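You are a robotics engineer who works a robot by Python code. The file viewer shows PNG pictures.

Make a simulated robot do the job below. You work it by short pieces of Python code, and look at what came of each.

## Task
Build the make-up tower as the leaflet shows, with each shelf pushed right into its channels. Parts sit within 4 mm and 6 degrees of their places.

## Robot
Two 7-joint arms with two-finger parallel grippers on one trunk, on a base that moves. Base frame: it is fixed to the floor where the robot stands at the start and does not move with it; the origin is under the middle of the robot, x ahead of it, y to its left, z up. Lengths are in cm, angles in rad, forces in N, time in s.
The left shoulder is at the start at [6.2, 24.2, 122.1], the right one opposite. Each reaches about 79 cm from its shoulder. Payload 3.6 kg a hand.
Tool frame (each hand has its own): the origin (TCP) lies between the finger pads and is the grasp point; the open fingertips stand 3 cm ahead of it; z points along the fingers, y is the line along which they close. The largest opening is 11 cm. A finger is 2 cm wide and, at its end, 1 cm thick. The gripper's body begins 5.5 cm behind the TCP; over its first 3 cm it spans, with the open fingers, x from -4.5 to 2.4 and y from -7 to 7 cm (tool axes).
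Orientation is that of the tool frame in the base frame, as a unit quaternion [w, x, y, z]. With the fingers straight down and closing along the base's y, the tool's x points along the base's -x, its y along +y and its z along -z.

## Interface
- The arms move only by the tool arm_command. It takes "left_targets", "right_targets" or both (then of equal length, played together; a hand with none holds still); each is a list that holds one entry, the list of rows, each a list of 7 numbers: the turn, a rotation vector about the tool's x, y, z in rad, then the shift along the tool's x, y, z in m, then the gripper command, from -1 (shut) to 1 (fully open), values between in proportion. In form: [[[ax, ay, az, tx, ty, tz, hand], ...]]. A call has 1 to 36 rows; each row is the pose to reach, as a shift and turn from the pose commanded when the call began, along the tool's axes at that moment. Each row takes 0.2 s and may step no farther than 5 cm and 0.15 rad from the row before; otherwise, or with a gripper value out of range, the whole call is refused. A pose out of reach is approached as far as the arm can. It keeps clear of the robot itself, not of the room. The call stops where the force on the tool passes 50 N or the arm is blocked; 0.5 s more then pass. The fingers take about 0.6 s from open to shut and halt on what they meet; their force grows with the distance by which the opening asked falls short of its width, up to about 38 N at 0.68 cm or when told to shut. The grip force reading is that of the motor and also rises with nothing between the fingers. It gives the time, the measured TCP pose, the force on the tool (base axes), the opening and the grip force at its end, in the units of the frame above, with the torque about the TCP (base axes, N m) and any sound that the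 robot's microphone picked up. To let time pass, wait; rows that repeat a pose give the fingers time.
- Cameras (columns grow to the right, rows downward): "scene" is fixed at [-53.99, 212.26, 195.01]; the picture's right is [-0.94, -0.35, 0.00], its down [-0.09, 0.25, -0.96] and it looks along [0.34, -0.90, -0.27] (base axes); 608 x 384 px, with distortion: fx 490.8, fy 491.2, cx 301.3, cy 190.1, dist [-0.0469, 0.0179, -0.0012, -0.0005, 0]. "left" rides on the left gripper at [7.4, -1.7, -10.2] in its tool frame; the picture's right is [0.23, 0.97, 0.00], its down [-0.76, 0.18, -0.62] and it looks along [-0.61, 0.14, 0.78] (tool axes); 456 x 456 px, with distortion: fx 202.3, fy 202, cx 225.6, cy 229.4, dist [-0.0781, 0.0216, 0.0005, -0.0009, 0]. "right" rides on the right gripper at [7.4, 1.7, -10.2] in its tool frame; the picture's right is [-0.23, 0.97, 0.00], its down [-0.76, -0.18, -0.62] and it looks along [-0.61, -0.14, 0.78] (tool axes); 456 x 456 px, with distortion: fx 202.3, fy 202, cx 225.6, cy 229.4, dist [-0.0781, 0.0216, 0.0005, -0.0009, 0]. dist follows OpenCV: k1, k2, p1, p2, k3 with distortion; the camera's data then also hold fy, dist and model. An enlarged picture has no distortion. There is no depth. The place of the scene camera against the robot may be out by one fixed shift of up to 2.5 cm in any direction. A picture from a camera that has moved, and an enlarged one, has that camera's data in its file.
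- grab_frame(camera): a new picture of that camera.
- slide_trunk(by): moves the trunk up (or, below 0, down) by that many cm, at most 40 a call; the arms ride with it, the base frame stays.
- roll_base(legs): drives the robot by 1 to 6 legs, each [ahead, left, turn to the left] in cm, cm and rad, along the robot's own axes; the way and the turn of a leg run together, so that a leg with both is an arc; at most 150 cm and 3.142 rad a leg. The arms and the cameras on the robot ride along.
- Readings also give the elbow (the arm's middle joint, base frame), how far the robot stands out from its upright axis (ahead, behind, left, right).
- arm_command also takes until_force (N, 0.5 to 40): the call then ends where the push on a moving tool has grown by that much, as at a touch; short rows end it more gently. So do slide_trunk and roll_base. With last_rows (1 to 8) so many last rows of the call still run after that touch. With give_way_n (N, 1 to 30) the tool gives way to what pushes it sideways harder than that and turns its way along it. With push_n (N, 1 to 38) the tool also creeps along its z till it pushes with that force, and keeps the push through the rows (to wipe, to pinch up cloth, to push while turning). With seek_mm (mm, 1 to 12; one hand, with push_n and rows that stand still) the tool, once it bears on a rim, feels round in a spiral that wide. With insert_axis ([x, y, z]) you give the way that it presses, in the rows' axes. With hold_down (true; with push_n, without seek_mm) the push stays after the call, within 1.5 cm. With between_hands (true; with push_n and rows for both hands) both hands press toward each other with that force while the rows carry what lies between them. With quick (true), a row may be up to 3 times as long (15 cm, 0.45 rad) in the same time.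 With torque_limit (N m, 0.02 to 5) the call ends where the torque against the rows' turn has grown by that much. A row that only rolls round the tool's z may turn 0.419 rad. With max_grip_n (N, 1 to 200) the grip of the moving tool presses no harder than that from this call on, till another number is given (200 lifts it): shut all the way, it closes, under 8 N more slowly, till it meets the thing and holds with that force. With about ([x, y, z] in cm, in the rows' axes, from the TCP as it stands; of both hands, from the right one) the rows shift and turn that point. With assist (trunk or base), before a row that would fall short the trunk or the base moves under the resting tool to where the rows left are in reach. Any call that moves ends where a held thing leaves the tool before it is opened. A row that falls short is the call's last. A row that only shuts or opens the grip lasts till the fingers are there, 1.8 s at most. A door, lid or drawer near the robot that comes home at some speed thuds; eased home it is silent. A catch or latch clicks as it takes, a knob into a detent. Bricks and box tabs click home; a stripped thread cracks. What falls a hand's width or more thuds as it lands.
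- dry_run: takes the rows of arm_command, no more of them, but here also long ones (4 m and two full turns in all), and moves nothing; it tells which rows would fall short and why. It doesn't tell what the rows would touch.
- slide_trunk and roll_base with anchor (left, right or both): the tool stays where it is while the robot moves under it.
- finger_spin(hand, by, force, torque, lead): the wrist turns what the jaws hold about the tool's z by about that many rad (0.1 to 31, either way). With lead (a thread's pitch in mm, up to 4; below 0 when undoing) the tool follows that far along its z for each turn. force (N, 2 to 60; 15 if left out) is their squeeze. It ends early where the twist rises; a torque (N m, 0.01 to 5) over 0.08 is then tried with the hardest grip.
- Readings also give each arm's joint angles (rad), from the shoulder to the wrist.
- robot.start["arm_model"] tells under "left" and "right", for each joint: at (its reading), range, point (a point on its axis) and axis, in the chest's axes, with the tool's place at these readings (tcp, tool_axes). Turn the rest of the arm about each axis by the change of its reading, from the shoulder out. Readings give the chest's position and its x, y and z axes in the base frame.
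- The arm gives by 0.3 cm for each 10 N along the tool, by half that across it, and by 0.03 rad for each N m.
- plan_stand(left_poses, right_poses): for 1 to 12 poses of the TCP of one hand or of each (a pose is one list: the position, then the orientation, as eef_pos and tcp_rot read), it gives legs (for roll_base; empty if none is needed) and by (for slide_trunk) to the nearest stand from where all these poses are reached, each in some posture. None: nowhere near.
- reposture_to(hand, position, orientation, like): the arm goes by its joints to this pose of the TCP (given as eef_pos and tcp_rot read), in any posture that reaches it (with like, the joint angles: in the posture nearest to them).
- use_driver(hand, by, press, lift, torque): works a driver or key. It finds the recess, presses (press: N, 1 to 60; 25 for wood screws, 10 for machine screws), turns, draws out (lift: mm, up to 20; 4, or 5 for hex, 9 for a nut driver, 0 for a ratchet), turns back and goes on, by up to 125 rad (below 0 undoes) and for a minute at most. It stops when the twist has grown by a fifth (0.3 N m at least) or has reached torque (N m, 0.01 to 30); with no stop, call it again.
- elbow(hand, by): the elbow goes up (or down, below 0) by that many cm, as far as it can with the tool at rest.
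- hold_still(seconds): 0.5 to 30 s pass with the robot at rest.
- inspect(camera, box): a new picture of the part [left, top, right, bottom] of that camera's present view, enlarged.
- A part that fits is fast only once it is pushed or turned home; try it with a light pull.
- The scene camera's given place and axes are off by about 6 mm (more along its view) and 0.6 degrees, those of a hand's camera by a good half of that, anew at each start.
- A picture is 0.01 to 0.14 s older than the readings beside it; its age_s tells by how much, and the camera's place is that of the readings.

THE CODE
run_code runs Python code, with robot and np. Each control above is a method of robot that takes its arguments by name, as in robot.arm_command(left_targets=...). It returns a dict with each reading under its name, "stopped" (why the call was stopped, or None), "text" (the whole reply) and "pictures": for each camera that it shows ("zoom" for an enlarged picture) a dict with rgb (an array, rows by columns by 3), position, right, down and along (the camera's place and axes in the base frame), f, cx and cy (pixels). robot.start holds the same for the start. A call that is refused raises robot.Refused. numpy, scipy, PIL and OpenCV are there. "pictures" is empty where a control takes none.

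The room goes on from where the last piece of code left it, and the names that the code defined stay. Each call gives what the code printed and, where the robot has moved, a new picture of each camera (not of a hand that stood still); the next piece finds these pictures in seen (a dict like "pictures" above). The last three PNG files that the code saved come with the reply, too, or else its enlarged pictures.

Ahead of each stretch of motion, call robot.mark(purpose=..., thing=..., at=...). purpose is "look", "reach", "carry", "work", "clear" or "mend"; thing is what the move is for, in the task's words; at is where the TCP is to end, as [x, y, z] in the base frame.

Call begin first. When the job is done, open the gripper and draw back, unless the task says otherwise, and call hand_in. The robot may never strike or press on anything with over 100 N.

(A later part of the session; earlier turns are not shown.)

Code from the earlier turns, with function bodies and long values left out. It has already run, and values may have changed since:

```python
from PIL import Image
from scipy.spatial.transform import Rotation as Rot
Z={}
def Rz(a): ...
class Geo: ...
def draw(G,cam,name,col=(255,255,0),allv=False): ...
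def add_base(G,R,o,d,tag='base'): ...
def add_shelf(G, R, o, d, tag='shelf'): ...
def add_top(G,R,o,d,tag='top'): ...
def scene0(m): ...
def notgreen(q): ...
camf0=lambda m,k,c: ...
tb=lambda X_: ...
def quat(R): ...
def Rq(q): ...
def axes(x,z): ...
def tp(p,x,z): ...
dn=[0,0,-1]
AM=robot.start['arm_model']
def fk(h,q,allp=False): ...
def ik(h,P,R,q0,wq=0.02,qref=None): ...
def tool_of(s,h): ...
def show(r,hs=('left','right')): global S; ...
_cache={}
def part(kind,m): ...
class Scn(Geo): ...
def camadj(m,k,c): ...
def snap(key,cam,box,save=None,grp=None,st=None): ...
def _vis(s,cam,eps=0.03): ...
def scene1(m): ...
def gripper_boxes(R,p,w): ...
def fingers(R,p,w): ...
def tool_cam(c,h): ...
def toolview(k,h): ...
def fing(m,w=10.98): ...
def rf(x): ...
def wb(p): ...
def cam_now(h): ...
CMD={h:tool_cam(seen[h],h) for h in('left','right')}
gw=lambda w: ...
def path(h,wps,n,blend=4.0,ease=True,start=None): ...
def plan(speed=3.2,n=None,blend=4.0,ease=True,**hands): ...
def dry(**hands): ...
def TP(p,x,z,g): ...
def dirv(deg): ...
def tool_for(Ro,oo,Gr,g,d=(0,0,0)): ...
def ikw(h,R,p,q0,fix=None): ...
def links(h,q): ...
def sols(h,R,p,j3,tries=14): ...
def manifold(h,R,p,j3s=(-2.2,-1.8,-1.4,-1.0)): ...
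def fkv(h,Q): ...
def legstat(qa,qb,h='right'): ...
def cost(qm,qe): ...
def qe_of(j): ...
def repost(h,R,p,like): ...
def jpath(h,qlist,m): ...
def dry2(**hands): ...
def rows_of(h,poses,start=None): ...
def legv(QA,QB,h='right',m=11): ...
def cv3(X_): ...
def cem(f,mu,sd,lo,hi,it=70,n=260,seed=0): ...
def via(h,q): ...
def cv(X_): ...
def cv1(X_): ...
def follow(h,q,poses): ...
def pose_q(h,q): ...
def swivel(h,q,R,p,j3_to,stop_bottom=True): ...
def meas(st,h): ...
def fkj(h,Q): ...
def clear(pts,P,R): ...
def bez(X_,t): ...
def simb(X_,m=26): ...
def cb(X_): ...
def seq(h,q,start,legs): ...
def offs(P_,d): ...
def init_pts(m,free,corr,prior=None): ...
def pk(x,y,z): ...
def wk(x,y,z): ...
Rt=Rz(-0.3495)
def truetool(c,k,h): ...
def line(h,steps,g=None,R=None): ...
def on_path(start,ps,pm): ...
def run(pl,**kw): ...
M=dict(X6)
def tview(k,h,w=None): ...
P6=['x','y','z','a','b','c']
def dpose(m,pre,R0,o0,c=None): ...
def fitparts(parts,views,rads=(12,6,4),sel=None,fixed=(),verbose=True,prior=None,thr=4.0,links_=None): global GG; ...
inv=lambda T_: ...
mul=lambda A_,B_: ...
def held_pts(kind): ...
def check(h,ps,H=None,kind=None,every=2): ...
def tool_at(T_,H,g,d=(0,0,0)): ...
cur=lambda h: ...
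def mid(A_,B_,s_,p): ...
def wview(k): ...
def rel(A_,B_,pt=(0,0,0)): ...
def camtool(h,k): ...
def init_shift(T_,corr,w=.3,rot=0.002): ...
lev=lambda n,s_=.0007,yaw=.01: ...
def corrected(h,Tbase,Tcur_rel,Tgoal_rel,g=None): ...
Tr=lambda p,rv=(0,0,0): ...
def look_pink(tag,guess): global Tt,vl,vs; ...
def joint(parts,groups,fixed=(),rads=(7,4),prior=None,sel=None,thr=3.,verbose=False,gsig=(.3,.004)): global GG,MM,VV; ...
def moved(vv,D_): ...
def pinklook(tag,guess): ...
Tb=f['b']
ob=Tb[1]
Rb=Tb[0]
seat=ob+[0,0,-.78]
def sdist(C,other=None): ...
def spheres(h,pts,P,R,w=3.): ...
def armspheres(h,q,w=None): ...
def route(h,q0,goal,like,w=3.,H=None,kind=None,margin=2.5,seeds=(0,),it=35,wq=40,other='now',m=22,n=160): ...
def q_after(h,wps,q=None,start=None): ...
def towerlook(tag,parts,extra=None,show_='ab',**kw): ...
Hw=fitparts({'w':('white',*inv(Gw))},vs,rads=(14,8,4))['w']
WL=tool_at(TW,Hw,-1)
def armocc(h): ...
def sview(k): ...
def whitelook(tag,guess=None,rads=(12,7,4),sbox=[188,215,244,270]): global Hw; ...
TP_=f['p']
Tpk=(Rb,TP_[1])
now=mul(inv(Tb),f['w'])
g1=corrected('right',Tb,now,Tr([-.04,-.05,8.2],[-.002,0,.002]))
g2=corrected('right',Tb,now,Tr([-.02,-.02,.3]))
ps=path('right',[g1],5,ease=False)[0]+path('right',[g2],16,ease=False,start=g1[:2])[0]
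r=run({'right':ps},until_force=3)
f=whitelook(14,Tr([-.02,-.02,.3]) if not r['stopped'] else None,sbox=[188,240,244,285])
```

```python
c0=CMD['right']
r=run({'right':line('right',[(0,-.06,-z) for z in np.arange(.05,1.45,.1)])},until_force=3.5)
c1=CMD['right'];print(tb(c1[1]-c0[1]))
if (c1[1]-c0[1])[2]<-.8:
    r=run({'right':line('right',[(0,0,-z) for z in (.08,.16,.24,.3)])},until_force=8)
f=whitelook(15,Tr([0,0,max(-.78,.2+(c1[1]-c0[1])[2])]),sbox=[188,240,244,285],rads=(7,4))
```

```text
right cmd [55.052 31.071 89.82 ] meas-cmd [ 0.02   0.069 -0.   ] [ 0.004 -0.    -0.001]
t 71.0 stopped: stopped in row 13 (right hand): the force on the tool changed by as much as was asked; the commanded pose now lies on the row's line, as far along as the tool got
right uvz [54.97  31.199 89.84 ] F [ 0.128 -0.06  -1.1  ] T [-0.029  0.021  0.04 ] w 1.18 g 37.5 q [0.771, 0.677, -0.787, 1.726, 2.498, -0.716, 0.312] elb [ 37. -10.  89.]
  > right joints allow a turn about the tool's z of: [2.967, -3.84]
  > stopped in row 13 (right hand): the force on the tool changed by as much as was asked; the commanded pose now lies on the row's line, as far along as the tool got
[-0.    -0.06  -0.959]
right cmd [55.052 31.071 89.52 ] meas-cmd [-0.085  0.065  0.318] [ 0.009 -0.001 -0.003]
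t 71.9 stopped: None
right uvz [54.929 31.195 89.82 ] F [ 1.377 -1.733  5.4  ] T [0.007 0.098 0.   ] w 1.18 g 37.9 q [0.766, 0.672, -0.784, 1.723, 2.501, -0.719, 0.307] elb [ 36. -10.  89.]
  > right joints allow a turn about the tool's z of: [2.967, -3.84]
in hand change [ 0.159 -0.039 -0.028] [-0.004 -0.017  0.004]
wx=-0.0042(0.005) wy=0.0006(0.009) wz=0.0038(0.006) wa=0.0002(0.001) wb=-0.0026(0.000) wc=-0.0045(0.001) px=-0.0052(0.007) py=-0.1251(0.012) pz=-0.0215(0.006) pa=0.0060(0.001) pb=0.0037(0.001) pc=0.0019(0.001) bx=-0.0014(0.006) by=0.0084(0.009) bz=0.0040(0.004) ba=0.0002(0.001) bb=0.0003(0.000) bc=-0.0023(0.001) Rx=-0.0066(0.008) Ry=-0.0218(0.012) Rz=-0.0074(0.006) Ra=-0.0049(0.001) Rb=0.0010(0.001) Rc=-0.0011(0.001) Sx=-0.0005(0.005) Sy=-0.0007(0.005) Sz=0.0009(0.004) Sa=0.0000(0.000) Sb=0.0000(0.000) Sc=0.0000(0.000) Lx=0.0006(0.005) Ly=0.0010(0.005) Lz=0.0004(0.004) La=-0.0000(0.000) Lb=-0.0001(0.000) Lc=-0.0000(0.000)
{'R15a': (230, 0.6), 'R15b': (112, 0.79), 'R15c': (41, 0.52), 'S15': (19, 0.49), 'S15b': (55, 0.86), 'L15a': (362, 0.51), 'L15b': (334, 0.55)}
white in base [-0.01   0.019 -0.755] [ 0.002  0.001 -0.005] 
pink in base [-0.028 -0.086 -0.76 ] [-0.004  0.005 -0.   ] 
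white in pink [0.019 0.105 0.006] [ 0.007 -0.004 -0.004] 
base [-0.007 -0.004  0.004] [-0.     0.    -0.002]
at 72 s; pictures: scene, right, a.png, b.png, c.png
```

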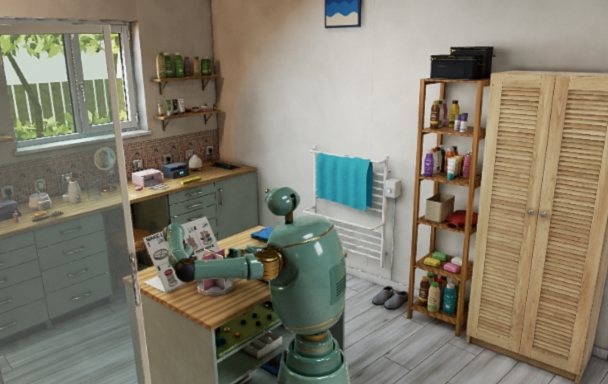

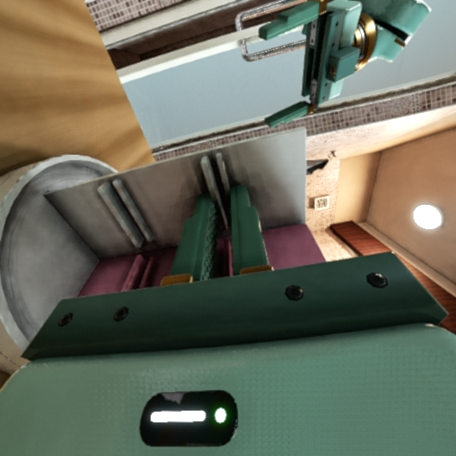

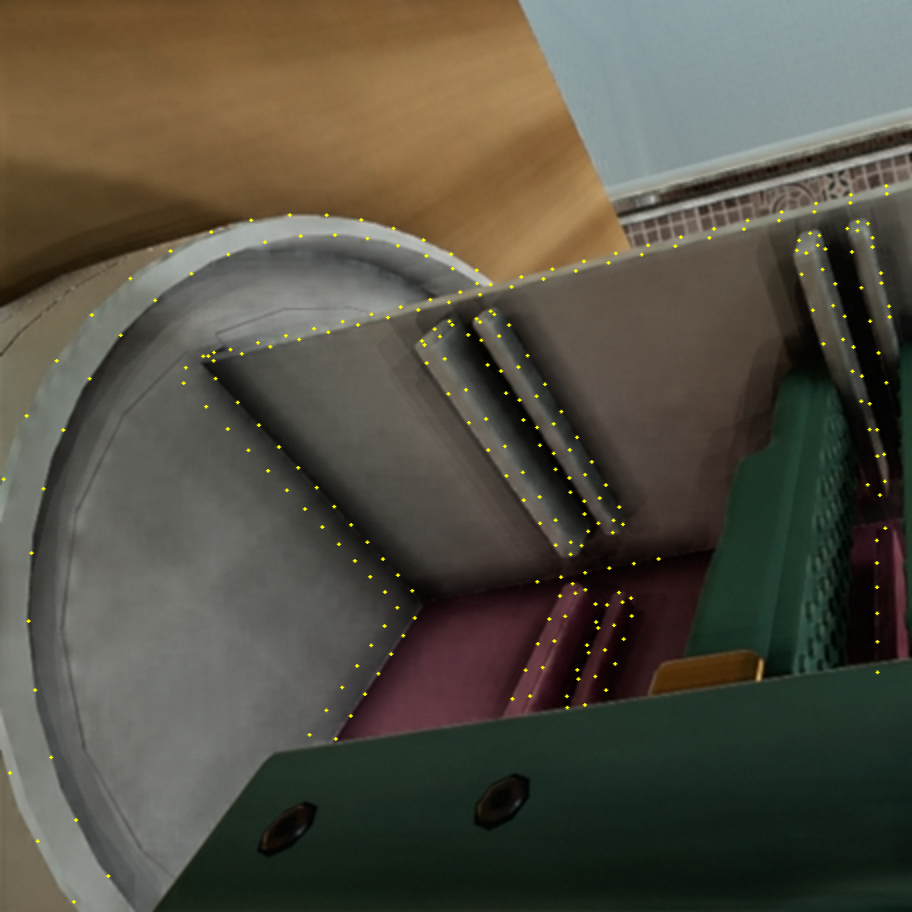

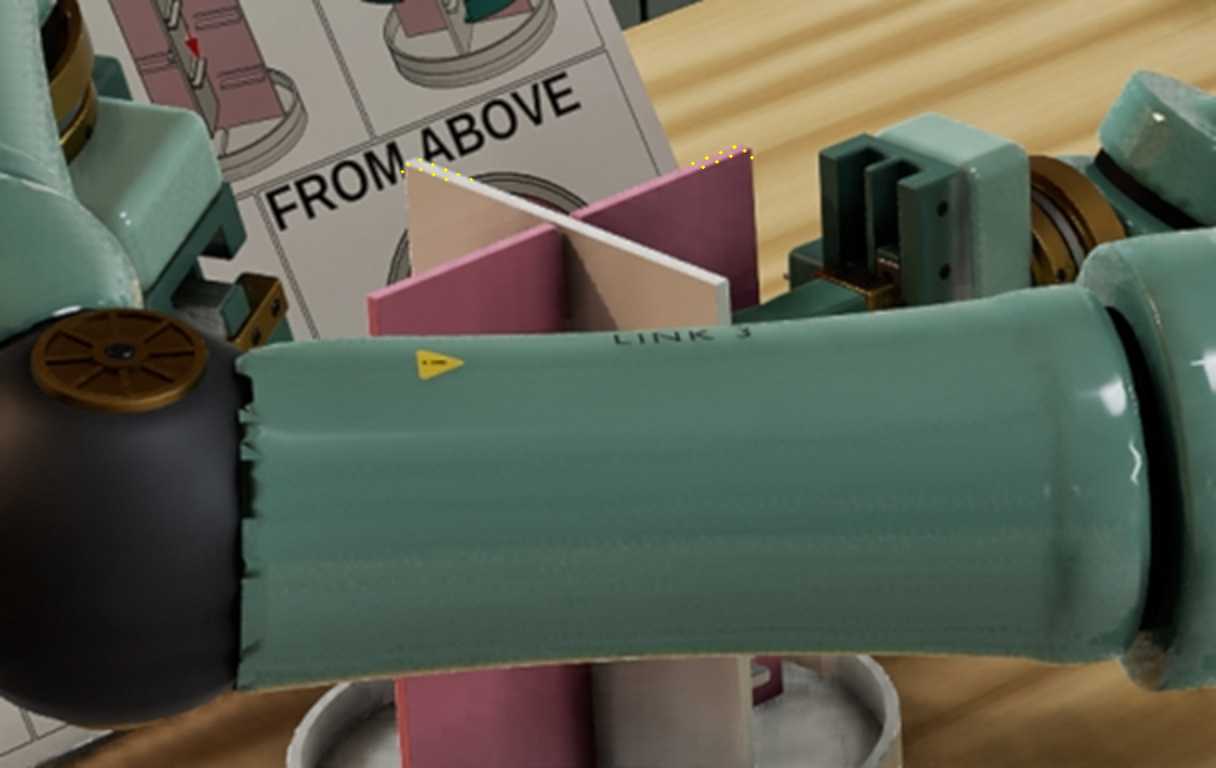

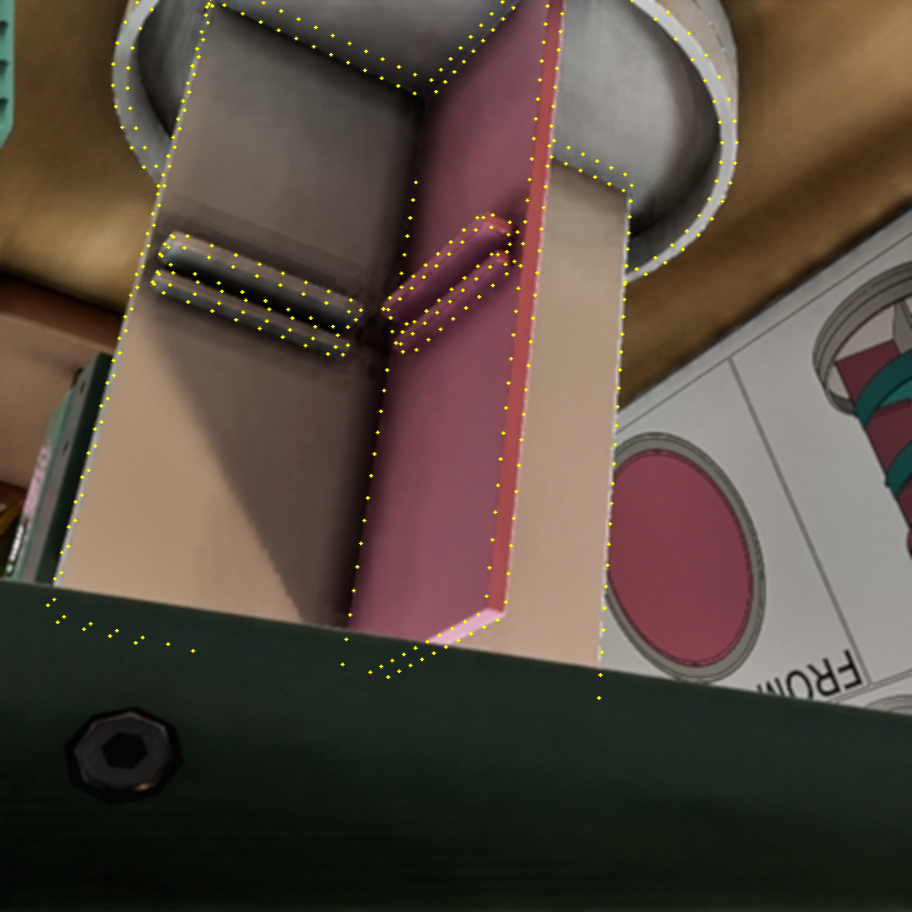

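```python
TP_=f['p'];TWh=f['w'];CH=(np.array(S['chest axes']).T,np.array(S['chest position']))
def add_shelf(G,R,o,d,tag='shelf'):
    e=d['se'];r=d['sr'];L=np.sqrt(r*r-e*e)-e;h=d['sh'];t=d['st'];a0=d['sa'];a1=np.pi/2-a0;sp=d['sp']
    for z in(0,-sp):
        G.line(R,o,[0,0,z],[L,0,z],14,tag+('' if z==0 else 'low'));G.line(R,o,[0,0,z],[0,L,z],14,tag+('' if z==0 else 'low'))
    G.arc(R,o,[-e,-e,h],r,a0,a1,30,tag+'rim');G.arc(R,o,[-e,-e,h],r-t,a0,a1,30,tag+'rim')
    G.arc(R,o,[-e,-e,-sp],r,.06,np.pi/2-.06,30,tag+'bot')
    for a in(a0,a1):
        for rr in(r,r-t): p=np.array([rr*np.cos(a)-e,rr*np.sin(a)-e,0]);G.line(R,o,p+[0,0,.15],p+[0,0,h-.1],5,tag+'end')
    for p in([L,0],[0,L],[0,0]): G.line(R,o,[*p,-sp*.7],[*p,-sp*.3],2,tag+'tab')
    G.ring(R,o,[-e,-e],r-t,r,-sp,h,a0,a1,16)
    for a in np.linspace(.06,np.pi/2-.06,9): G.box(R,o,[0,0,-sp],[max(r*np.cos(a)-e,.1),max(r*np.sin(a)-e,.1),0],edges=False)
_cache.clear();M['sp']=.33
SH={i:(Rz(M[f's{i}a']),np.array([M[f's{i}x'],M[f's{i}y'],M['sz']])) for i in'123'}
CEN=np.array([-M['se'],-M['se'],0]);RM=M['sr']-M['st']/2
def G_top(deg,depth,flip=False):
    d=dirv(deg);x=dirv(deg+(90 if flip else -90));return (axes(x,dn),CEN+RM*d+[0,0,M['sh']-depth+3.0])
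GL1=G_top(72,1.3)
d45=dirv(45);GR1=(axes(dirv(-45),-d45),CEN+(RM-1.0)*d45+[0,0,(M['sh']-M['sp'])/2])
def shelf_at(phi,c,z): R=Rt@Rz(np.radians(phi-45));return (R,wb([c[0],c[1],z])-R@CEN)
def home(q,ck):  # q: outward direction in table frame
    R=Rb@Rz(np.radians(q+90-45));return (R,np.r_[ob[:2],seat[2]+M[ck]-M['g']/2+M['sp']]-R@CEN)
HO=shelf_at(262,(45,19),87)
SLp=tool_for(*SH['1'],GL1,gw(2.0));SLh=tool_for(*HO,GL1,-1);SRh=tool_for(*HO,GR1,gw(3.6));LOW=home(225,'c1');SRl=tool_for(*LOW,GR1,-1)
for n,P_ in(('SLp',SLp),('SLh',SLh),('SRh',SRh),('SRl',SRl)): print(n,tb(P_[1]),(Rt.T@P_[0])[:,0].round(2),(Rt.T@P_[0])[:,2].round(2))
for n,P_ in(('SRh',SRh),('SRl',SRl)): print(n);manifold('right',*P_[:2],j3s=(-1.8,-1.4,-1.0,-.6))
def along(P_,d,g=None): return (P_[0],P_[1]+P_[0]@np.array(d,float),P_[2] if g is None else g)
back=(c1[0],c1[1]+wb([-.3,-9,0]),gw(3.6));wait=offs(along(SRh,(0,0,-9)),(8,0,2.5))
seq('right',S['right_joint angles'],c1,[('back',[back,wait]),('pre',[along(SRh,(0,0,-6))]),('take',[SRh]),('prelow',[offs(along(SRl,(0,0,-6)),(0,0,1.5)),along(SRl,(0,0,-3))]),('low',[SRl])])
seq('left',S['left_joint angles'],CMD['left'],[('pick',[TP([41,35,100],dirv(130),dn,0),offs(SLp,(0,0,8)),SLp]),('ho',[offs(SLp,(0,0,5)),SLh])]);
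```

```text
SLp [40.884  6.689 80.38 ] [-0.95  0.32  0.  ] [ 0.  0. -1.]
SLh [47.5   11.74  90.516] [-0.95 -0.33  0.  ] [ 0.  0. -1.]
SRh [44.07  12.386 87.743] [-0.99  0.14  0.  ] [0.14 0.99 0.  ]
SRl [53.858 29.76  83.691] [-0.71  0.71  0.  ] [ 0.71  0.71 -0.  ]
SRh
   [ 1.2   1.47 -1.8   2.13  0.27  0.82  1.76]  | [ 1.2   1.47 -1.8   2.13 -2.44 -0.82 -0.96]  elb [ 29. -25. 106.]
   [ 0.82  1.47 -1.4   2.13  0.22  0.8   1.82]  | [ 0.82  1.47 -1.4   2.13 -2.51 -0.8  -0.91]  elb [ 29. -25. 105.]
   [ 0.44  1.46 -1.    2.13  0.15  0.78  1.89]  | [ 0.44  1.46 -1.    2.13 -2.59 -0.78 -0.85]  elb [ 28. -26. 105.]
   [ 0.08  1.41 -0.6   2.13  0.04  0.75  2.01]  | [ 0.08  1.41 -0.6   2.13 -2.72 -0.75 -0.74]  elb [ 26. -26. 103.]
SRl
   [ 1.19  0.75 -1.8   2.01  1.86  1.11  0.13]  | [ 1.19  0.75 -1.8   2.01 -0.68 -1.11 -2.41]  elb [ 41. -10.  95.]
   [ 0.86  0.76 -1.4   2.01  1.92  0.86  0.01]  | [ 0.86  0.76 -1.4   2.01 -0.78 -0.86 -2.68]  elb [ 37. -12.  90.]
   [ 0.54  0.66 -1.    2.01  2.06  0.58 -0.18]  | [ 0.54  0.66 -1.    2.01 -0.79 -0.58 -3.03]! elb [ 31. -11.  86.]
   [ 0.25  0.42 -0.6   2.01  2.68  0.3  -0.92]  | [ 0.25  0.42 -0.6   2.01 -0.31 -0.3   2.38]  elb [23. -7. 81.]
back       [-0.12  0.9   0.27  1.84  2.86 -1.34  0.4 ] maxerr 0.0 |q|max [0.8 1.  0.8 1.9 2.9 1.3 0.4] maxstep 0.14 elb [ 20. -22.  91.] min z 89.0
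pre        [-0.38  0.75  0.35  2.07  2.74 -1.26  0.33] maxerr 0.0 |q|max [0.4 0.9 0.3 2.1 2.9 1.3 0.4] maxstep 0.07 elb [ 13. -20.  90.] min z 90.0
take       [-0.23  0.73  0.15  2.13  2.53 -1.08  0.37] maxerr 0.0 |q|max [0.4 0.7 0.3 2.1 2.7 1.2 0.4] maxstep 0.07 elb [ 15. -19.  88.] min z 88.0
prelow     [-0.02  0.07 -0.23  2.09  0.99 -0.45  0.86] maxerr 0.0 |q|max [0.2 0.7 0.2 2.2 2.5 1.  0.9] maxstep 0.29 elb [13.  1. 79.] min z 79.0
low        [ 0.07  0.01 -0.24  2.01  0.96 -0.47  0.86] maxerr 0.0 |q|max [0.1 0.1 0.2 2.1 1.  0.5 0.9] maxstep 0.03 elb [15.  3. 79.] min z 79.0
pick       [ 1.61 -0.4  -1.49  1.32  2.01 -1.92  1.74] maxerr 0.356 |q|max [2.2 0.8 1.8 1.9 2.4 2.  1.8] maxstep 0.3 elb [ 35.  43. 105.] min z 105.0
ho         [ 1.8  -0.4  -1.59  1.13  2.12 -1.8   2.22] maxerr 0.338 |q|max [1.8 0.4 1.6 1.3 2.1 1.9 2.3] maxstep 0.15 elb [ 36.  43. 110.] min z 103.0
at 72 s; pictures: none, as the robot has not moved
```

```python
def tilt(Gr,ang):  # turn the tool about its y through the grip point on the rim
    piv=Gr[1]+Gr[0]@[0,0,2.3];R=Gr[0]@Rot.from_rotvec([0,ang,0]).as_matrix();return (R,piv-R@[0,0,2.3])
def G_side(arc,zdeg,depth=3.2):
    z=dirv(zdeg);return (axes(dirv(zdeg+90),z),CEN+RM*dirv(arc)+z*(depth-3)+[0,0,(M['sh']-M['sp'])/2])
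# shelf frame when home in the front-right quadrant: x along -u (white wing), y along -v (pink wing)
print((Rt.T@LOW[0]).round(2))
for ang in(0,.2,.3):
    for fl in(False,True):
        P_=tool_for(*SH['1'],tilt(G_top(72,1.2,fl),ang*(-1 if fl else 1)),0);print(ang,fl,tb(P_[1]),(Rt.T@P_[0])[:,0].round(2),(Rt.T@P_[0])[:,2].round(2));manifold('right',*P_[:2],j3s=(-1.9,-1.5))
GL2=G_side(32,180)
SLl=tool_for(*LOW,GL2,-1);print('left low',tb(SLl[1]),(Rt.T@SLl[0]).round(2).T);manifold('left',*SLl[:2],j3s=(-1.9,-1.6,-1.3))
for phi,c in((195,(50,21)),(205,(50,21)),(195,(48,22))):
    HO=shelf_at(phi,c,90);a=tool_for(*HO,GL2,-1);b=tool_for(*HO,G_top(72,1.2),-1)
    print('HO',phi,c,tb(a[1]),tb(b[1]));manifold('left',*a[:2],j3s=(-1.9,-1.5));manifold('right',*b[:2],j3s=(-1.7,))
```

```text
[[-1.  0.  0.]
 [-0. -1. -0.]
 [ 0. -0.  1.]]
0 False [40.884  6.689 80.48 ] [-0.95  0.32  0.  ] [ 0.  0. -1.]
   [ 1.68  1.23 -1.9   2.45 -2.42  1.58 -1.75]  | [ 1.68  1.23 -1.9   2.45  1.66 -1.58  2.33]  elb [ 37. -21. 107.]
   [ 1.31  1.24 -1.5   2.45 -2.51  1.74 -1.87]  | [ 1.31  1.24 -1.5   2.45  1.7  -1.74  2.34]  elb [ 36. -21. 104.]
0 True [40.884  6.689 80.48 ] [ 0.95 -0.32  0.  ] [ 0.  0. -1.]
   [ 1.68  1.23 -1.9   2.45 -2.42  1.58  1.39]  | [ 1.68  1.23 -1.9   2.45  1.66 -1.58 -0.81]  elb [ 37. -21. 107.]
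   [ 1.31  1.24 -1.5   2.45 -2.51  1.74  1.27]  | [ 1.31  1.24 -1.5   2.45  1.7  -1.74 -0.8 ]  elb [ 36. -21. 104.]
0.2 False [41.316  6.542 80.434] [-0.93  0.31  0.2 ] [-0.19  0.06 -0.98]
   [ 1.71  1.24 -1.9   2.31 -2.12  1.51 -1.94]  | [ 1.71  1.24 -1.9   2.31  1.9  -1.51  2.08]  elb [ 37. -21. 108.]
   [ 1.35  1.25 -1.5   2.31 -2.22  1.67 -2.02]  | [ 1.35  1.25 -1.5   2.31  1.93 -1.67  2.13]  elb [ 36. -22. 105.]
0.2 True [41.316  6.542 80.434] [ 0.93 -0.31 -0.2 ] [-0.19  0.06 -0.98]
   [ 1.71  1.24 -1.9   2.31 -2.12  1.51  1.21]  | [ 1.71  1.24 -1.9   2.31  1.9  -1.51 -1.06]  elb [ 37. -21. 108.]
   [ 1.35  1.25 -1.5   2.31 -2.22  1.67  1.13]  | [ 1.35  1.25 -1.5   2.31  1.93 -1.67 -1.01]  elb [ 36. -22. 105.]
0.3 False [41.527  6.471 80.377] [-0.9   0.31  0.3 ] [-0.28  0.09 -0.96]
   [ 1.71  1.23 -1.9   2.24 -1.98  1.5  -2.04]  | [ 1.71  1.23 -1.9   2.24  2.03 -1.5   1.98]  elb [ 37. -21. 108.]
   [ 1.36  1.24 -1.5   2.24 -2.1   1.66 -2.1 ]  | [ 1.36  1.24 -1.5   2.24  2.05 -1.66  2.04]  elb [ 36. -21. 105.]
0.3 True [41.527  6.471 80.377] [ 0.9  -0.31 -0.3 ] [-0.28  0.09 -0.96]
   [ 1.71  1.23 -1.9   2.24 -1.98  1.5   1.1 ]  | [ 1.71  1.23 -1.9   2.24  2.03 -1.5  -1.17]  elb [ 37. -21. 108.]
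   [ 1.36  1.24 -1.5   2.24 -2.1   1.66  1.04]  | [ 1.36  1.24 -1.5   2.24  2.05 -1.66 -1.1 ]  elb [ 36. -21. 105.]
left low [52.267 30.411 83.691] [[-0.  1.  0.]
 [ 0. -0.  1.]
 [ 1.  0. -0.]]
   [ 1.23  0.13 -1.9   1.74  1.89  1.88  2.79]  | [ 1.23  0.13 -1.9   1.74 -0.06 -1.88  0.84]  elb [30. 58. 92.]
   [ 0.95  0.18 -1.6   1.74  1.81  1.6   2.69]  | [ 0.95  0.18 -1.6   1.74 -0.38 -1.6   0.5 ]  elb [25. 58. 87.]
   [ 0.68  0.14 -1.3   1.74  1.75  1.29  2.62]  | [ 0.68  0.14 -1.3   1.74 -0.67 -1.29  0.2 ]  elb [19. 55. 82.]
HO 195 (50, 21) [42.499 20.632 90.743] [44.294 15.862 93.616]
   [ 1.29  0.14 -1.9   2.11  2.03  1.55  2.73]  | [ 1.29  0.14 -1.9   2.11 -0.2  -1.55  0.5 ]  elb [31. 58. 94.]
   [ 0.81  0.2  -1.5   2.11  2.11  1.14  2.44]  | [ 0.8   0.2  -1.5   2.11 -0.41 -1.14 -0.08]  elb [21. 58. 84.]
   [ 2.01  0.89 -1.7   2.31 -2.03  1.82 -1.22]  | [ 2.01  0.89 -1.7   2.31  2.26 -1.82  3.07]! elb [ 44. -13. 114.]
HO 205 (50, 21) [42.677 19.335 90.743] [45.272 14.949 93.616]
   [ 1.25 -0.   -1.9   2.03  1.92  1.86  2.56]  | [ 1.25 -0.   -1.9   2.03 -0.05 -1.86  0.6 ]  elb [31. 54. 93.]
   [ 0.72  0.07 -1.5   2.03  1.91  1.34  2.35]  | [ 0.72  0.07 -1.5   2.03 -0.48 -1.34 -0.04]  elb [20. 53. 82.]
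   [ 2.    0.93 -1.7   2.29 -2.04  1.83 -1.45]  | [ 2.    0.93 -1.7   2.29  2.26 -1.83  2.85]  elb [ 43. -14. 114.]
HO 195 (48, 22) [40.499 21.632 90.743] [42.294 16.862 93.616]
   [ 1.23  0.18 -1.9   2.18  1.98  1.58  2.67]  | [ 1.23  0.18 -1.9   2.18 -0.23 -1.58  0.46]  elb [30. 59. 92.]
   [ 0.75  0.24 -1.5   2.18  2.08  1.14  2.4 ]  | [ 0.75  0.24 -1.5   2.18 -0.44 -1.14 -0.11]  elb [19. 59. 83.]
   [ 2.02  0.85 -1.7   2.36 -2.01  1.8  -1.12]  | [ 2.02  0.85 -1.7   2.36  2.26 -1.8  -3.13]! elb [ 44. -12. 114.]
at 72 s; pictures: none, as the robot has not moved
```

```python
GR1=tilt(G_top(72,1.2,True),-.2)
SP1=tool_for(*SH['1'],GR1,gw(2.2))
back=(c1[0],c1[1]+wb([-.3,-8,.3]),gw(2.6))
pre1=offs(SP1,(0,0,3.2))
wr=route('right',q_after('right',[back]),offs(SP1,(0.8,-.3,6)),[1.6,1.25,-1.75,2.3,1.95,-1.65,-1.05],w=2.4)
ps_,L_=path('right',[back]+wr+[pre1],26,blend=2.5,start=c1);print(L_);Fq=check('right',ps_,every=2)
rel_rows=[(c1[0],c1[1],-1),(c1[0],c1[1],-1),(c1[0],c1[1],gw(2.6))]
HO=shelf_at(197,(54,18),90);LH=tool_for(*HO,GL2,gw(3.6));RH=tool_for(*HO,GR1,-1)
dry2(right=rel_rows+ps_+[SP1,offs(SP1,(1,0,4)),RH]);
```

```text
route cost 104 end/len/rot/pen/mv/lim/cmin [array([ 1.64,  1.29, -1.59,  2.35,  2.16, -1.77, -0.97]), np.float64(25.08), np.float64(3.94), np.float64(0.12), np.float64(3.69), np.float64(-0.07), np.float64(1.64)] wanted [ 1.79  1.28 -1.75  2.35  2.15 -1.71 -1.  ] ends clr 0.9 3.5
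142.0295271449108
 0 tcp [55.  29.5 89.9] q [ 0.75  0.71 -0.76  1.74  2.53 -0.74  0.31] e 0.000 elb [ 36. -11.  89.] wr [55. 11. 90.]
 2 tcp [54.4 23.3 89.8] q [ 0.66  0.88 -0.68  1.81  2.64 -0.83  0.31] e 0.000 elb [ 34. -16.  92.] wr [54.  4. 90.]
 4 tcp [52.2 23.  87.5] q [ 0.93  1.06 -1.03  2.    2.17 -0.64  0.79] e 0.000 elb [ 36. -19.  98.] wr [52.  5. 95.]
 6 tcp [50.7 22.2 87. ] q [ 1.11  1.13 -1.2   2.19  1.53 -0.67  1.27] e 0.000 elb [ 37. -20. 101.] wr [48.  7. 98.]
 8 tcp [50.3 22.3 87.2] q [ 1.15  1.11 -1.22  2.27  1.3  -0.82  1.26] e 0.000 elb [ 37. -19. 101.] wr [ 46.   9. 100.]
10 tcp [50.2 22.5 87.3] q [ 1.21  1.08 -1.26  2.3   1.23 -0.97  1.08] e 0.000 elb [ 38. -18. 101.] wr [ 45.  10. 101.]
12 tcp [50.3 22.4 87.1] q [ 1.28  1.04 -1.31  2.32  1.23 -1.1   0.83] e 0.000 elb [ 39. -17. 102.] wr [ 45.  11. 101.]
14 tcp [50.1 21.9 86.8] q [ 1.36  1.02 -1.38  2.32  1.29 -1.22  0.55] e 0.000 elb [ 40. -17. 102.] wr [ 44.  12. 102.]
16 tcp [49.8 20.8 86.4] q [ 1.43  1.   -1.43  2.31  1.38 -1.34  0.24] e 0.000 elb [ 41. -16. 103.] wr [ 45.  13. 103.]
18 tcp [49.2 19.  86. ] q [ 1.5   1.   -1.48  2.31  1.52 -1.45 -0.09] e 0.000 elb [ 42. -16. 105.] wr [ 45.  13. 103.]
20 tcp [48.1 15.9 85.7] q [ 1.56  1.03 -1.53  2.31  1.69 -1.58 -0.43] e 0.000 elb [ 41. -17. 106.] wr [ 45.  12. 104.]
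22 tcp [45.4 10.5 85.8] q [ 1.61  1.14 -1.56  2.32  1.96 -1.72 -0.79] e 0.000 elb [ 39. -19. 107.] wr [ 46.   9. 105.]
24 tcp [41.7  6.4 85.1] q [ 1.58  1.28 -1.57  2.35  2.11 -1.74 -0.97] e 0.000 elb [ 36. -22. 107.] wr [ 45.   5. 104.]
25 tcp [41.3  6.5 83.6] q [ 1.54  1.27 -1.59  2.35  2.04 -1.7  -0.98] e 0.000 elb [ 36. -22. 107.] wr [ 45.   5. 102.]
every row is in reach
at 72 s; pictures: scene
```

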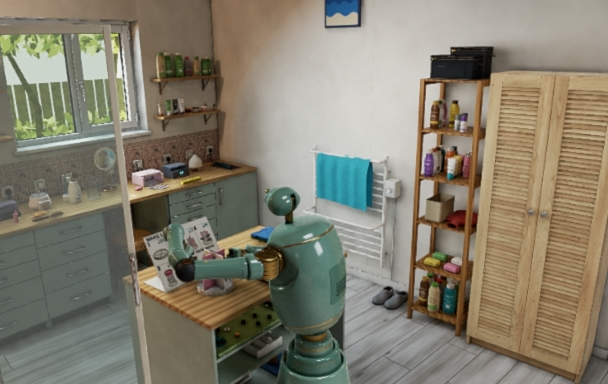

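```python
def route(h,q0,goal,like,w=3.,H=None,kind=None,margin=2.5,seeds=(0,),it=35,wq=40,other='now',m=22,n=160):
    o_='left' if h=='right' else 'right';oth=armspheres(o_,S[o_+'_joint angles']) if isinstance(other,str) else other
    rg_=np.array(AM[h]['range']);q0=np.array(q0,float);qg,e=ikw(h,goal[0],goal[1],like,fix=2);assert e<1e-3,e
    OP=None if H is None else held_pts(kind)@H[0].T+H[1]
    def bz(X_,t): return (1-t)**3*q0+3*t*(1-t)**2*X_[:,:7]+3*t*t*(1-t)*X_[:,7:]+t**3*qg
    def clr(pts,P,R):
        c=np.min([sdist(C,oth)-r for C,r in spheres(h,pts,P,R,w)],0)
        if OP is not None: c=np.minimum(c,sdist(P[:,None]+np.einsum('nij,kj->nki',R,OP),oth).min(1))
        return c
    c_a=clr(*fkj(h,q0[None])[:3])[0];c_b=clr(*fkj(h,qg[None])[:3])[0]
    def sim(X_):
        q=np.tile(q0,(len(X_),1));Ln=0;rot=0;pen=0;mv=0;lim=-9;cmin=99;Lm=0;_,P0,R0,_=fkj(h,q)
        for t in np.linspace(0,1,m+1)[1:]:
            _,Pt,Rg,_=fkj(h,bz(X_,t));dl=np.linalg.norm(Pt-P0,axis=1);da=np.arccos(np.clip((np.einsum('nij,nij->n',Rg,R0)-1)/2,-1,1));Ln=Ln+dl;rot=rot+da;Lm=Lm+np.hypot(dl,18*da);P0,R0=Pt,Rg;qp=q
            for _i in range(2):
                pts,P,R,axs=fkj(h,q);E=Rg@R.transpose(0,2,1)
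                e=np.c_[(Pt-P)/30,.5*np.stack([E[:,2,1]-E[:,1,2],E[:,0,2]-E[:,2,0],E[:,1,0]-E[:,0,1]],1)]
                J=np.concatenate([np.cross(axs,P[:,None]-pts)/30,axs],2).transpose(0,2,1)
                q=q+np.einsum('nij,ni->nj',J,np.linalg.solve(J@J.transpose(0,2,1)+1e-3*np.eye(6),e[...,None])[...,0])
            c=clr(pts,P,R);need=min(margin,c_a+t*12,c_b+(1-t)*12);pen=pen+np.maximum(0,need-c)**2;cmin=np.minimum(cmin,c)
            mv=mv+np.abs(q-qp).max(1);lim=np.maximum(lim,np.maximum(rg_[:,0]+.12-q,q-rg_[:,1]+.1).max(1))
        return q,Ln,rot,pen,mv,lim,cmin,Lm
    def cost(X_):
        q,Ln,rot,pen,mv,lim,_,Lm=sim(X_.T);return 1.3*Lm+.2*Ln+5*mv+4*pen+500*np.maximum(lim,0)+wq*np.linalg.norm(q-qg,axis=1)
    best=min((cem(cost,np.r_[q0+(qg-q0)/3,q0+(qg-q0)*2/3],.3,-5,5,it=it,n=n,seed=s_) for s_ in seeds),key=lambda b:b[0]);x=best[1][None]
    print('route cost',round(best[0]),'end/len/rot/pen/mv/lim/cmin',[np.round(a[0],2).tolist() for a in sim(x)][:7],'wanted',qg.round(2),'ends clr',round(c_a,1),round(c_b,1))
    out=[]
    for t in np.linspace(0,1,25)[1:]:
        f_=fkj(h,bz(x,t));out.append((Rot.from_matrix(Rt@f_[2][0]).as_matrix(),wb(f_[1][0]),goal[2]))
    out[-1]=goal;return out
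def steps(h,ps,start=None):
    st=[start or CMD[h]]+[x[:2] for x in ps];rr=Rot.from_matrix([x[0] for x in st]);return round((rr[:-1].inv()*rr[1:]).magnitude().max(),3),round(np.linalg.norm(np.diff([x[1] for x in st],axis=0),axis=1).max(),2)
back=(c1[0],c1[1]+wb([-.5,-9.5,.3]),gw(2.6))
wr=route('right',q_after('right',[back]),offs(SP1,(0.6,-.2,5.5)),[1.6,1.25,-1.7,2.3,1.95,-1.65,-1.05],w=2.4,margin=3.5,wq=25)
ps_,L_=path('right',[back]+wr+[pre1],33,blend=2.5,start=c1);print(L_,steps('right',ps_,c1));Fq=check('right',ps_,every=3)
ps_=[(R,p,gw(2.6) if i<12 else g) for i,(R,p,g) in enumerate(ps_)]
dry2(right=ps_+[SP1,offs(SP1,(1,0,4)),RH]);
```

```text
route cost 116 end/len/rot/pen/mv/lim/cmin [[0.95, 1.2, -0.83, 2.35, 2.24, -2.1, -0.79], 20.98, 2.92, 0.03, 1.26, -0.06, 2.94] wanted [ 1.72  1.28 -1.7   2.35  2.13 -1.71 -0.99] ends clr 2.4 3.0
109.5933279541697 (np.float64(0.114), np.float64(2.99))
 0 tcp [55.  30.2 89.8] q [ 0.76  0.7  -0.78  1.73  2.51 -0.73  0.31] e 0.000 elb [ 36. -11.  89.] wr [55. 11. 90.]
 3 tcp [54.6 23.3 90.1] q [ 0.63  0.85 -0.64  1.79  2.68 -0.86  0.26] e 0.000 elb [ 33. -15.  91.] wr [55.  4. 90.]
 6 tcp [53.  21.2 89.5] q [ 0.67  0.93 -0.65  1.82  2.61 -1.    0.21] e 0.000 elb [ 34. -17.  93.] wr [55.  3. 92.]
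 9 tcp [51.6 20.3 88.9] q [ 0.74  0.98 -0.69  1.86  2.49 -1.13  0.15] e 0.000 elb [ 35. -18.  95.] wr [55.  3. 95.]
12 tcp [50.7 19.1 88.7] q [ 0.81  1.01 -0.71  1.92  2.37 -1.25  0.07] e 0.000 elb [ 35. -18.  96.] wr [55.  3. 98.]
15 tcp [49.7 18.  88.7] q [ 0.86  1.03 -0.72  1.99  2.28 -1.37 -0.03] e 0.000 elb [ 36. -19.  97.] wr [ 54.   4. 101.]
18 tcp [48.3 16.6 88.5] q [ 0.9   1.05 -0.73  2.06  2.23 -1.51 -0.16] e 0.000 elb [ 36. -19.  98.] wr [ 53.   4. 102.]
21 tcp [46.6 14.7 87.9] q [ 0.93  1.08 -0.75  2.14  2.21 -1.66 -0.31] e 0.000 elb [ 36. -19.  99.] wr [ 51.   5. 104.]
24 tcp [44.8 12.1 87.1] q [ 0.94  1.12 -0.77  2.22  2.21 -1.81 -0.48] e 0.000 elb [ 36. -20. 100.] wr [ 49.   5. 104.]
27 tcp [43.1  9.  86.4] q [ 0.95  1.16 -0.8   2.29  2.22 -1.97 -0.65] e 0.000 elb [ 35. -21. 101.] wr [ 47.   5. 105.]
30 tcp [41.8  6.6 85.3] q [ 0.93  1.19 -0.83  2.35  2.21 -2.08 -0.79] e 0.000 elb [ 34. -21. 101.] wr [ 45.   5. 104.]
32 tcp [41.3  6.5 83.6] q [ 0.87  1.19 -0.83  2.35  2.13 -2.05 -0.83] e 0.000 elb [ 34. -21. 100.] wr [ 45.   5. 102.]
every row is in reach
at 72 s; pictures: scene
```

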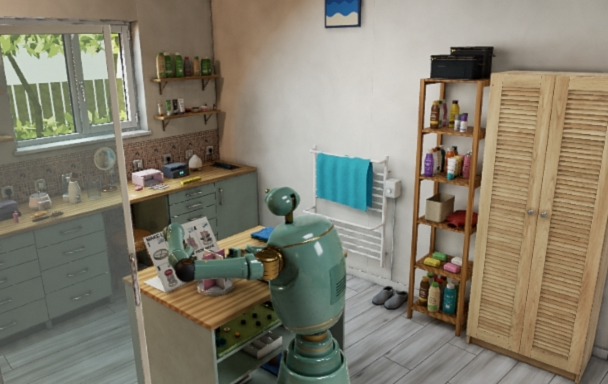

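```python
ps_,L_=path('right',[back]+wr+[pre1],29,blend=2.5,start=c1);print(steps('right',ps_,c1))
ps_=[(R,p,gw(2.6) if i<12 else g) for i,(R,p,g) in enumerate(ps_)]
robot.mark(purpose='clear',thing='white panel',at=[float(x) for x in c1[1]])
r=run({'right':rel_rows})
robot.mark(purpose='reach',thing='first shelf',at=[float(x) for x in SP1[1]])
r=run({'right':ps_})
f=towerlook(16,{'p':('pink',*TP_),'w':('white',*TWh),'b':('base',*Tb)},prior={n+k:(0,s_) for n in'pw' for k,s_ in(('x',.05),('y',.05),('z',.01))})
for n in'pwb': print(n,*rel(Tb,f[n]))
def shelflook(tag,h,guess,box,rads=(16,8,4),prior=None,sel=None):
    k=f'{h[0].upper()}{tag}';snap(k,h,box);v={k:wview(k)};Tt=camtool(h,k)
    T_=fitparts({'s':('shelf',*guess)},v,rads=rads,prior=prior or lev('s',.002,.05),sel=sel or (lambda k,t,P:~np.char.endswith(t,'low')&~np.char.endswith(t,'bot')&~np.char.endswith(t,'tab')))['s']
    draw(GG,v[k],'a.png');return T_,Tt
Ts,Tt=shelflook('16s','right',SH['1'],[100,140,300,300]);print('tool in shelf',*rel(Ts,Tt),'want',GR1[1]+[0,0,3.2],Rot.from_matrix(GR1[0]).as_rotvec())
```

```text
(np.float64(0.13), np.float64(3.04))
right cmd [55.052 31.071 89.82 ] meas-cmd [-0.115  0.    -0.018] [ 0.007 -0.001 -0.003]
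t 72.8 stopped: None
right uvz [54.907 31.049 89.78 ] F [-0.342 -0.231  0.2  ] T [ 0.016 -0.015  0.03 ] w 2.56 g 0.1 q [0.766, 0.674, -0.784, 1.728, 2.498, -0.716, 0.309] elb [ 36. -10.  89.]
  > right joints allow a turn about the tool's z of: [2.967, -3.84]
right cmd [41.316  6.542 83.634] meas-cmd [-0.037 -0.059 -0.112] [-0.005  0.    -0.001]
t 79.1 stopped: None
right uvz [41.267  6.536 83.42 ] F [-0.248 -0.197  0.6  ] T [ 0.    0.   -0.02] w 2.18 g 0.0 q [0.737, 1.133, -0.684, 2.354, 2.168, -2.169, -0.77] elb [ 33. -20.  98.]
  > right joints allow a turn about the tool's z of: [3.84, -2.618]
p [-0.014 -0.066 -0.771] [-0.003  0.004  0.001]
w [-0.013 -0.038 -0.761] [ 0.001 -0.    -0.006]
b [-0.002 -0.001  0.002] [-0.     0.    -0.003]
sx=0.0930(0.012) sy=-0.0958(0.015) sz=0.0979(0.024) sa=-0.0020(0.002) sb=0.0007(0.002) sc=-0.0140(0.002)
{'R16s': (75, 0.87)}
tool in shelf [1.687 7.16  6.653] [ 0.441  2.91  -0.04 ] want [1.602 7.108 6.77 ] [ 0.46   2.907 -0.046]
at 79 s; pictures: scene, right, a.png
```

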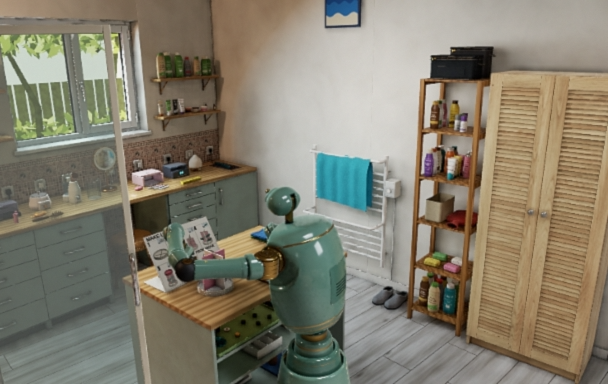

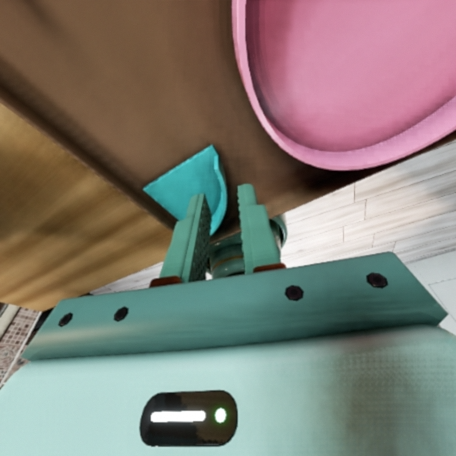

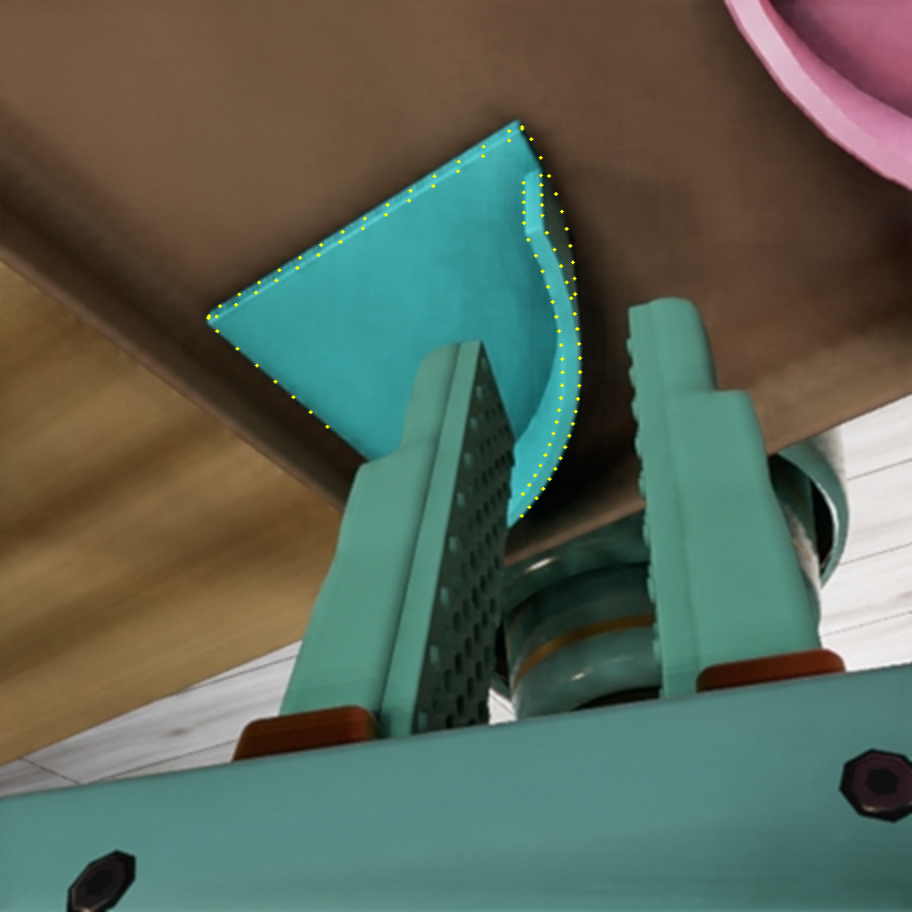

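```python
tg=offs(SP1,(.05,.04,.08))
r=run({'right':path('right',[tg],6)[0]+[(tg[0],tg[1],-1)]*2})
Hs=inv(GR1)
Ts,Tt=shelflook('17s','right',mul(camtool('right','R16s') if False else meas(S,'right'),Hs),[100,110,300,300]);print('tool in shelf',*rel(Ts,Tt),'want',GR1[1]);Hs=mul(inv(Tt),Ts)
CH=(np.array(S['chest axes']).T,np.array(S['chest position']))
HO=shelf_at(197,(54,18),90);LH=tool_for(*HO,GL2,gw(3.6));RH=tool_at(HO,Hs,-1)
RHpre=(RH[0],RH[1]+LH[0][:,2]*4.6,-1)
c_=cur('right');wR=[offs(c_,(.8,0,4)),offs(RHpre,(0,-1.5,-1)),RHpre]
plR=plan(right=wR,n=14,blend=2.5)['right'];FR=check('right',plR,Hs,'shelf',every=4)
oth=armspheres('right',FR[-1,:7],.4)+[(tb(HO[1]+HO[0]@np.array([3,3,.5])+LH[0][:,2]*4.6),4.)]
wL=route('left',S['left_joint angles'],along(LH,(0,0,-1)),[1.25,.1,-1.9,2.0,-.2,-1.6,.55],w=4,other=oth,margin=3)
plL,L_=path('left',wL+[LH],30,blend=1.5);print(L_,steps('left',plL));FL=check('left',plL,every=3)
```

```text
right cmd [41.366  6.582 80.514] meas-cmd [ 0.009  0.027 -0.057] [ 0.002 -0.003 -0.   ]
t 81.7 stopped: None
right uvz [41.348  6.693 80.53 ] F [ 0.795 -0.136  0.9  ] T [ 0.079 -0.014 -0.03 ] w 0.26 g 38.1 q [0.635, 1.1, -0.668, 2.314, 2.033, -2.112, -0.857] elb [ 32. -20.  97.]
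  > right joints allow a turn about the tool's z of: [4.014, -2.443]
sx=-0.0152(0.009) sy=-0.0539(0.025) sz=-0.0307(0.027) sa=0.0003(0.002) sb=0.0002(0.002) sc=-0.0131(0.002)
{'R17s': (35, 0.2)}
tool in shelf [1.555 7.033 3.602] [ 0.442  2.91  -0.044] want [1.602 7.108 3.57 ]
 0 tcp [41.5  6.6 81. ] q [ 0.66  1.1  -0.68  2.31  2.05 -2.13 -0.84] e 0.000 elb [ 32. -21.  97.] wr [ 45.   5. 100.] obj [35.7  6.1 77.1] [43.2 13.8 79.2]
 4 tcp [44.2  7.  86. ] q [ 0.88  1.11 -0.72  2.26  2.27 -2.22 -0.69] e 0.000 elb [ 35. -20.  99.] wr [ 48.   5. 105.] obj [39.1  6.3 82.1] [46.5 14.6 84.2]
 8 tcp [49.3  8.  89.9] q [ 1.11  1.05 -0.79  2.1   2.4  -2.29 -0.49] e 0.000 elb [ 38. -18. 101.] wr [ 52.   6. 108.] obj [46.   7.1 85.9] [53.1 16.6 88.1]
12 tcp [52.9  9.8 93.3] q [ 1.3   0.98 -0.87  1.96  2.47 -2.34 -0.32] e 0.000 elb [ 41. -16. 103.] wr [ 56.   7. 112.] obj [50.4  8.7 89.4] [57.6 18.8 91.5]
13 tcp [52.9 10.2 93.6] q [ 1.31  0.97 -0.88  1.95  2.48 -2.35 -0.3 ] e 0.000 elb [ 41. -16. 103.] wr [ 56.   8. 112.] obj [50.4  9.1 89.7] [57.6 19.2 91.8]
route cost 89 end/len/rot/pen/mv/lim/cmin [[1.34, 0.02, -1.9, 1.95, -0.13, -1.55, 0.57], 42.51, 1.65, 0.05, 2.53, -0.04, -0.09] wanted [ 1.34  0.02 -1.9   1.95 -0.13 -1.55  0.57] ends clr 15.2 0.1
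55.272589580761064 (np.float64(0.063), np.float64(1.8))
 0 tcp [ 50.1  57.3 100. ] q [ 1.89  0.84 -1.45  1.66  2.38 -1.75 -0.08] e 0.000 elb [ 22.  77. 113.] wr [ 48.  63. 118.]
 3 tcp [ 49.3  53.5 100.1] q [ 1.88  0.83 -1.43  1.84  2.2  -1.63 -0.  ] e 0.000 elb [ 22.  76. 112.] wr [ 45.  59. 118.]
 6 tcp [ 48.5  48.6 100.1] q [ 1.86  0.8  -1.42  2.04  1.94 -1.51  0.12] e 0.000 elb [ 23.  76. 112.] wr [ 41.  54. 117.]
 9 tcp [ 47.6  44.2 100.1] q [ 1.84  0.75 -1.42  2.19  1.68 -1.46  0.25] e 0.000 elb [ 25.  75. 112.] wr [ 38.  49. 115.]
12 tcp [46.8 40.  99.8] q [ 1.79  0.66 -1.44  2.3   1.4  -1.46  0.37] e 0.000 elb [ 27.  73. 110.] wr [ 35.  46. 113.]
15 tcp [46.4 35.7 99.2] q [ 1.71  0.56 -1.48  2.36  1.12 -1.5   0.46] e 0.000 elb [ 29.  71. 108.] wr [ 32.  42. 110.]
18 tcp [46.3 31.2 98. ] q [ 1.61  0.43 -1.55  2.36  0.81 -1.54  0.49] e 0.000 elb [ 31.  68. 105.] wr [ 31.  39. 107.]
21 tcp [46.5 26.7 95.9] q [ 1.51  0.3  -1.66  2.27  0.47 -1.54  0.49] e 0.000 elb [ 32.  64. 101.] wr [ 30.  35. 102.]
24 tcp [46.5 22.1 93.3] q [ 1.42  0.16 -1.78  2.13  0.13 -1.53  0.51] e 0.000 elb [33. 59. 98.] wr [30. 31. 96.]
27 tcp [45.9 18.2 91. ] q [ 1.35  0.03 -1.89  1.96 -0.11 -1.54  0.56] e 0.000 elb [33. 55. 96.] wr [29. 27. 91.]
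29 tcp [46.5 17.4 90.7] q [ 1.35  0.01 -1.89  1.91 -0.13 -1.52  0.58] e 0.000 elb [33. 55. 96.] wr [30. 26. 91.]
at 82 s; pictures: scene, right, a.png
```

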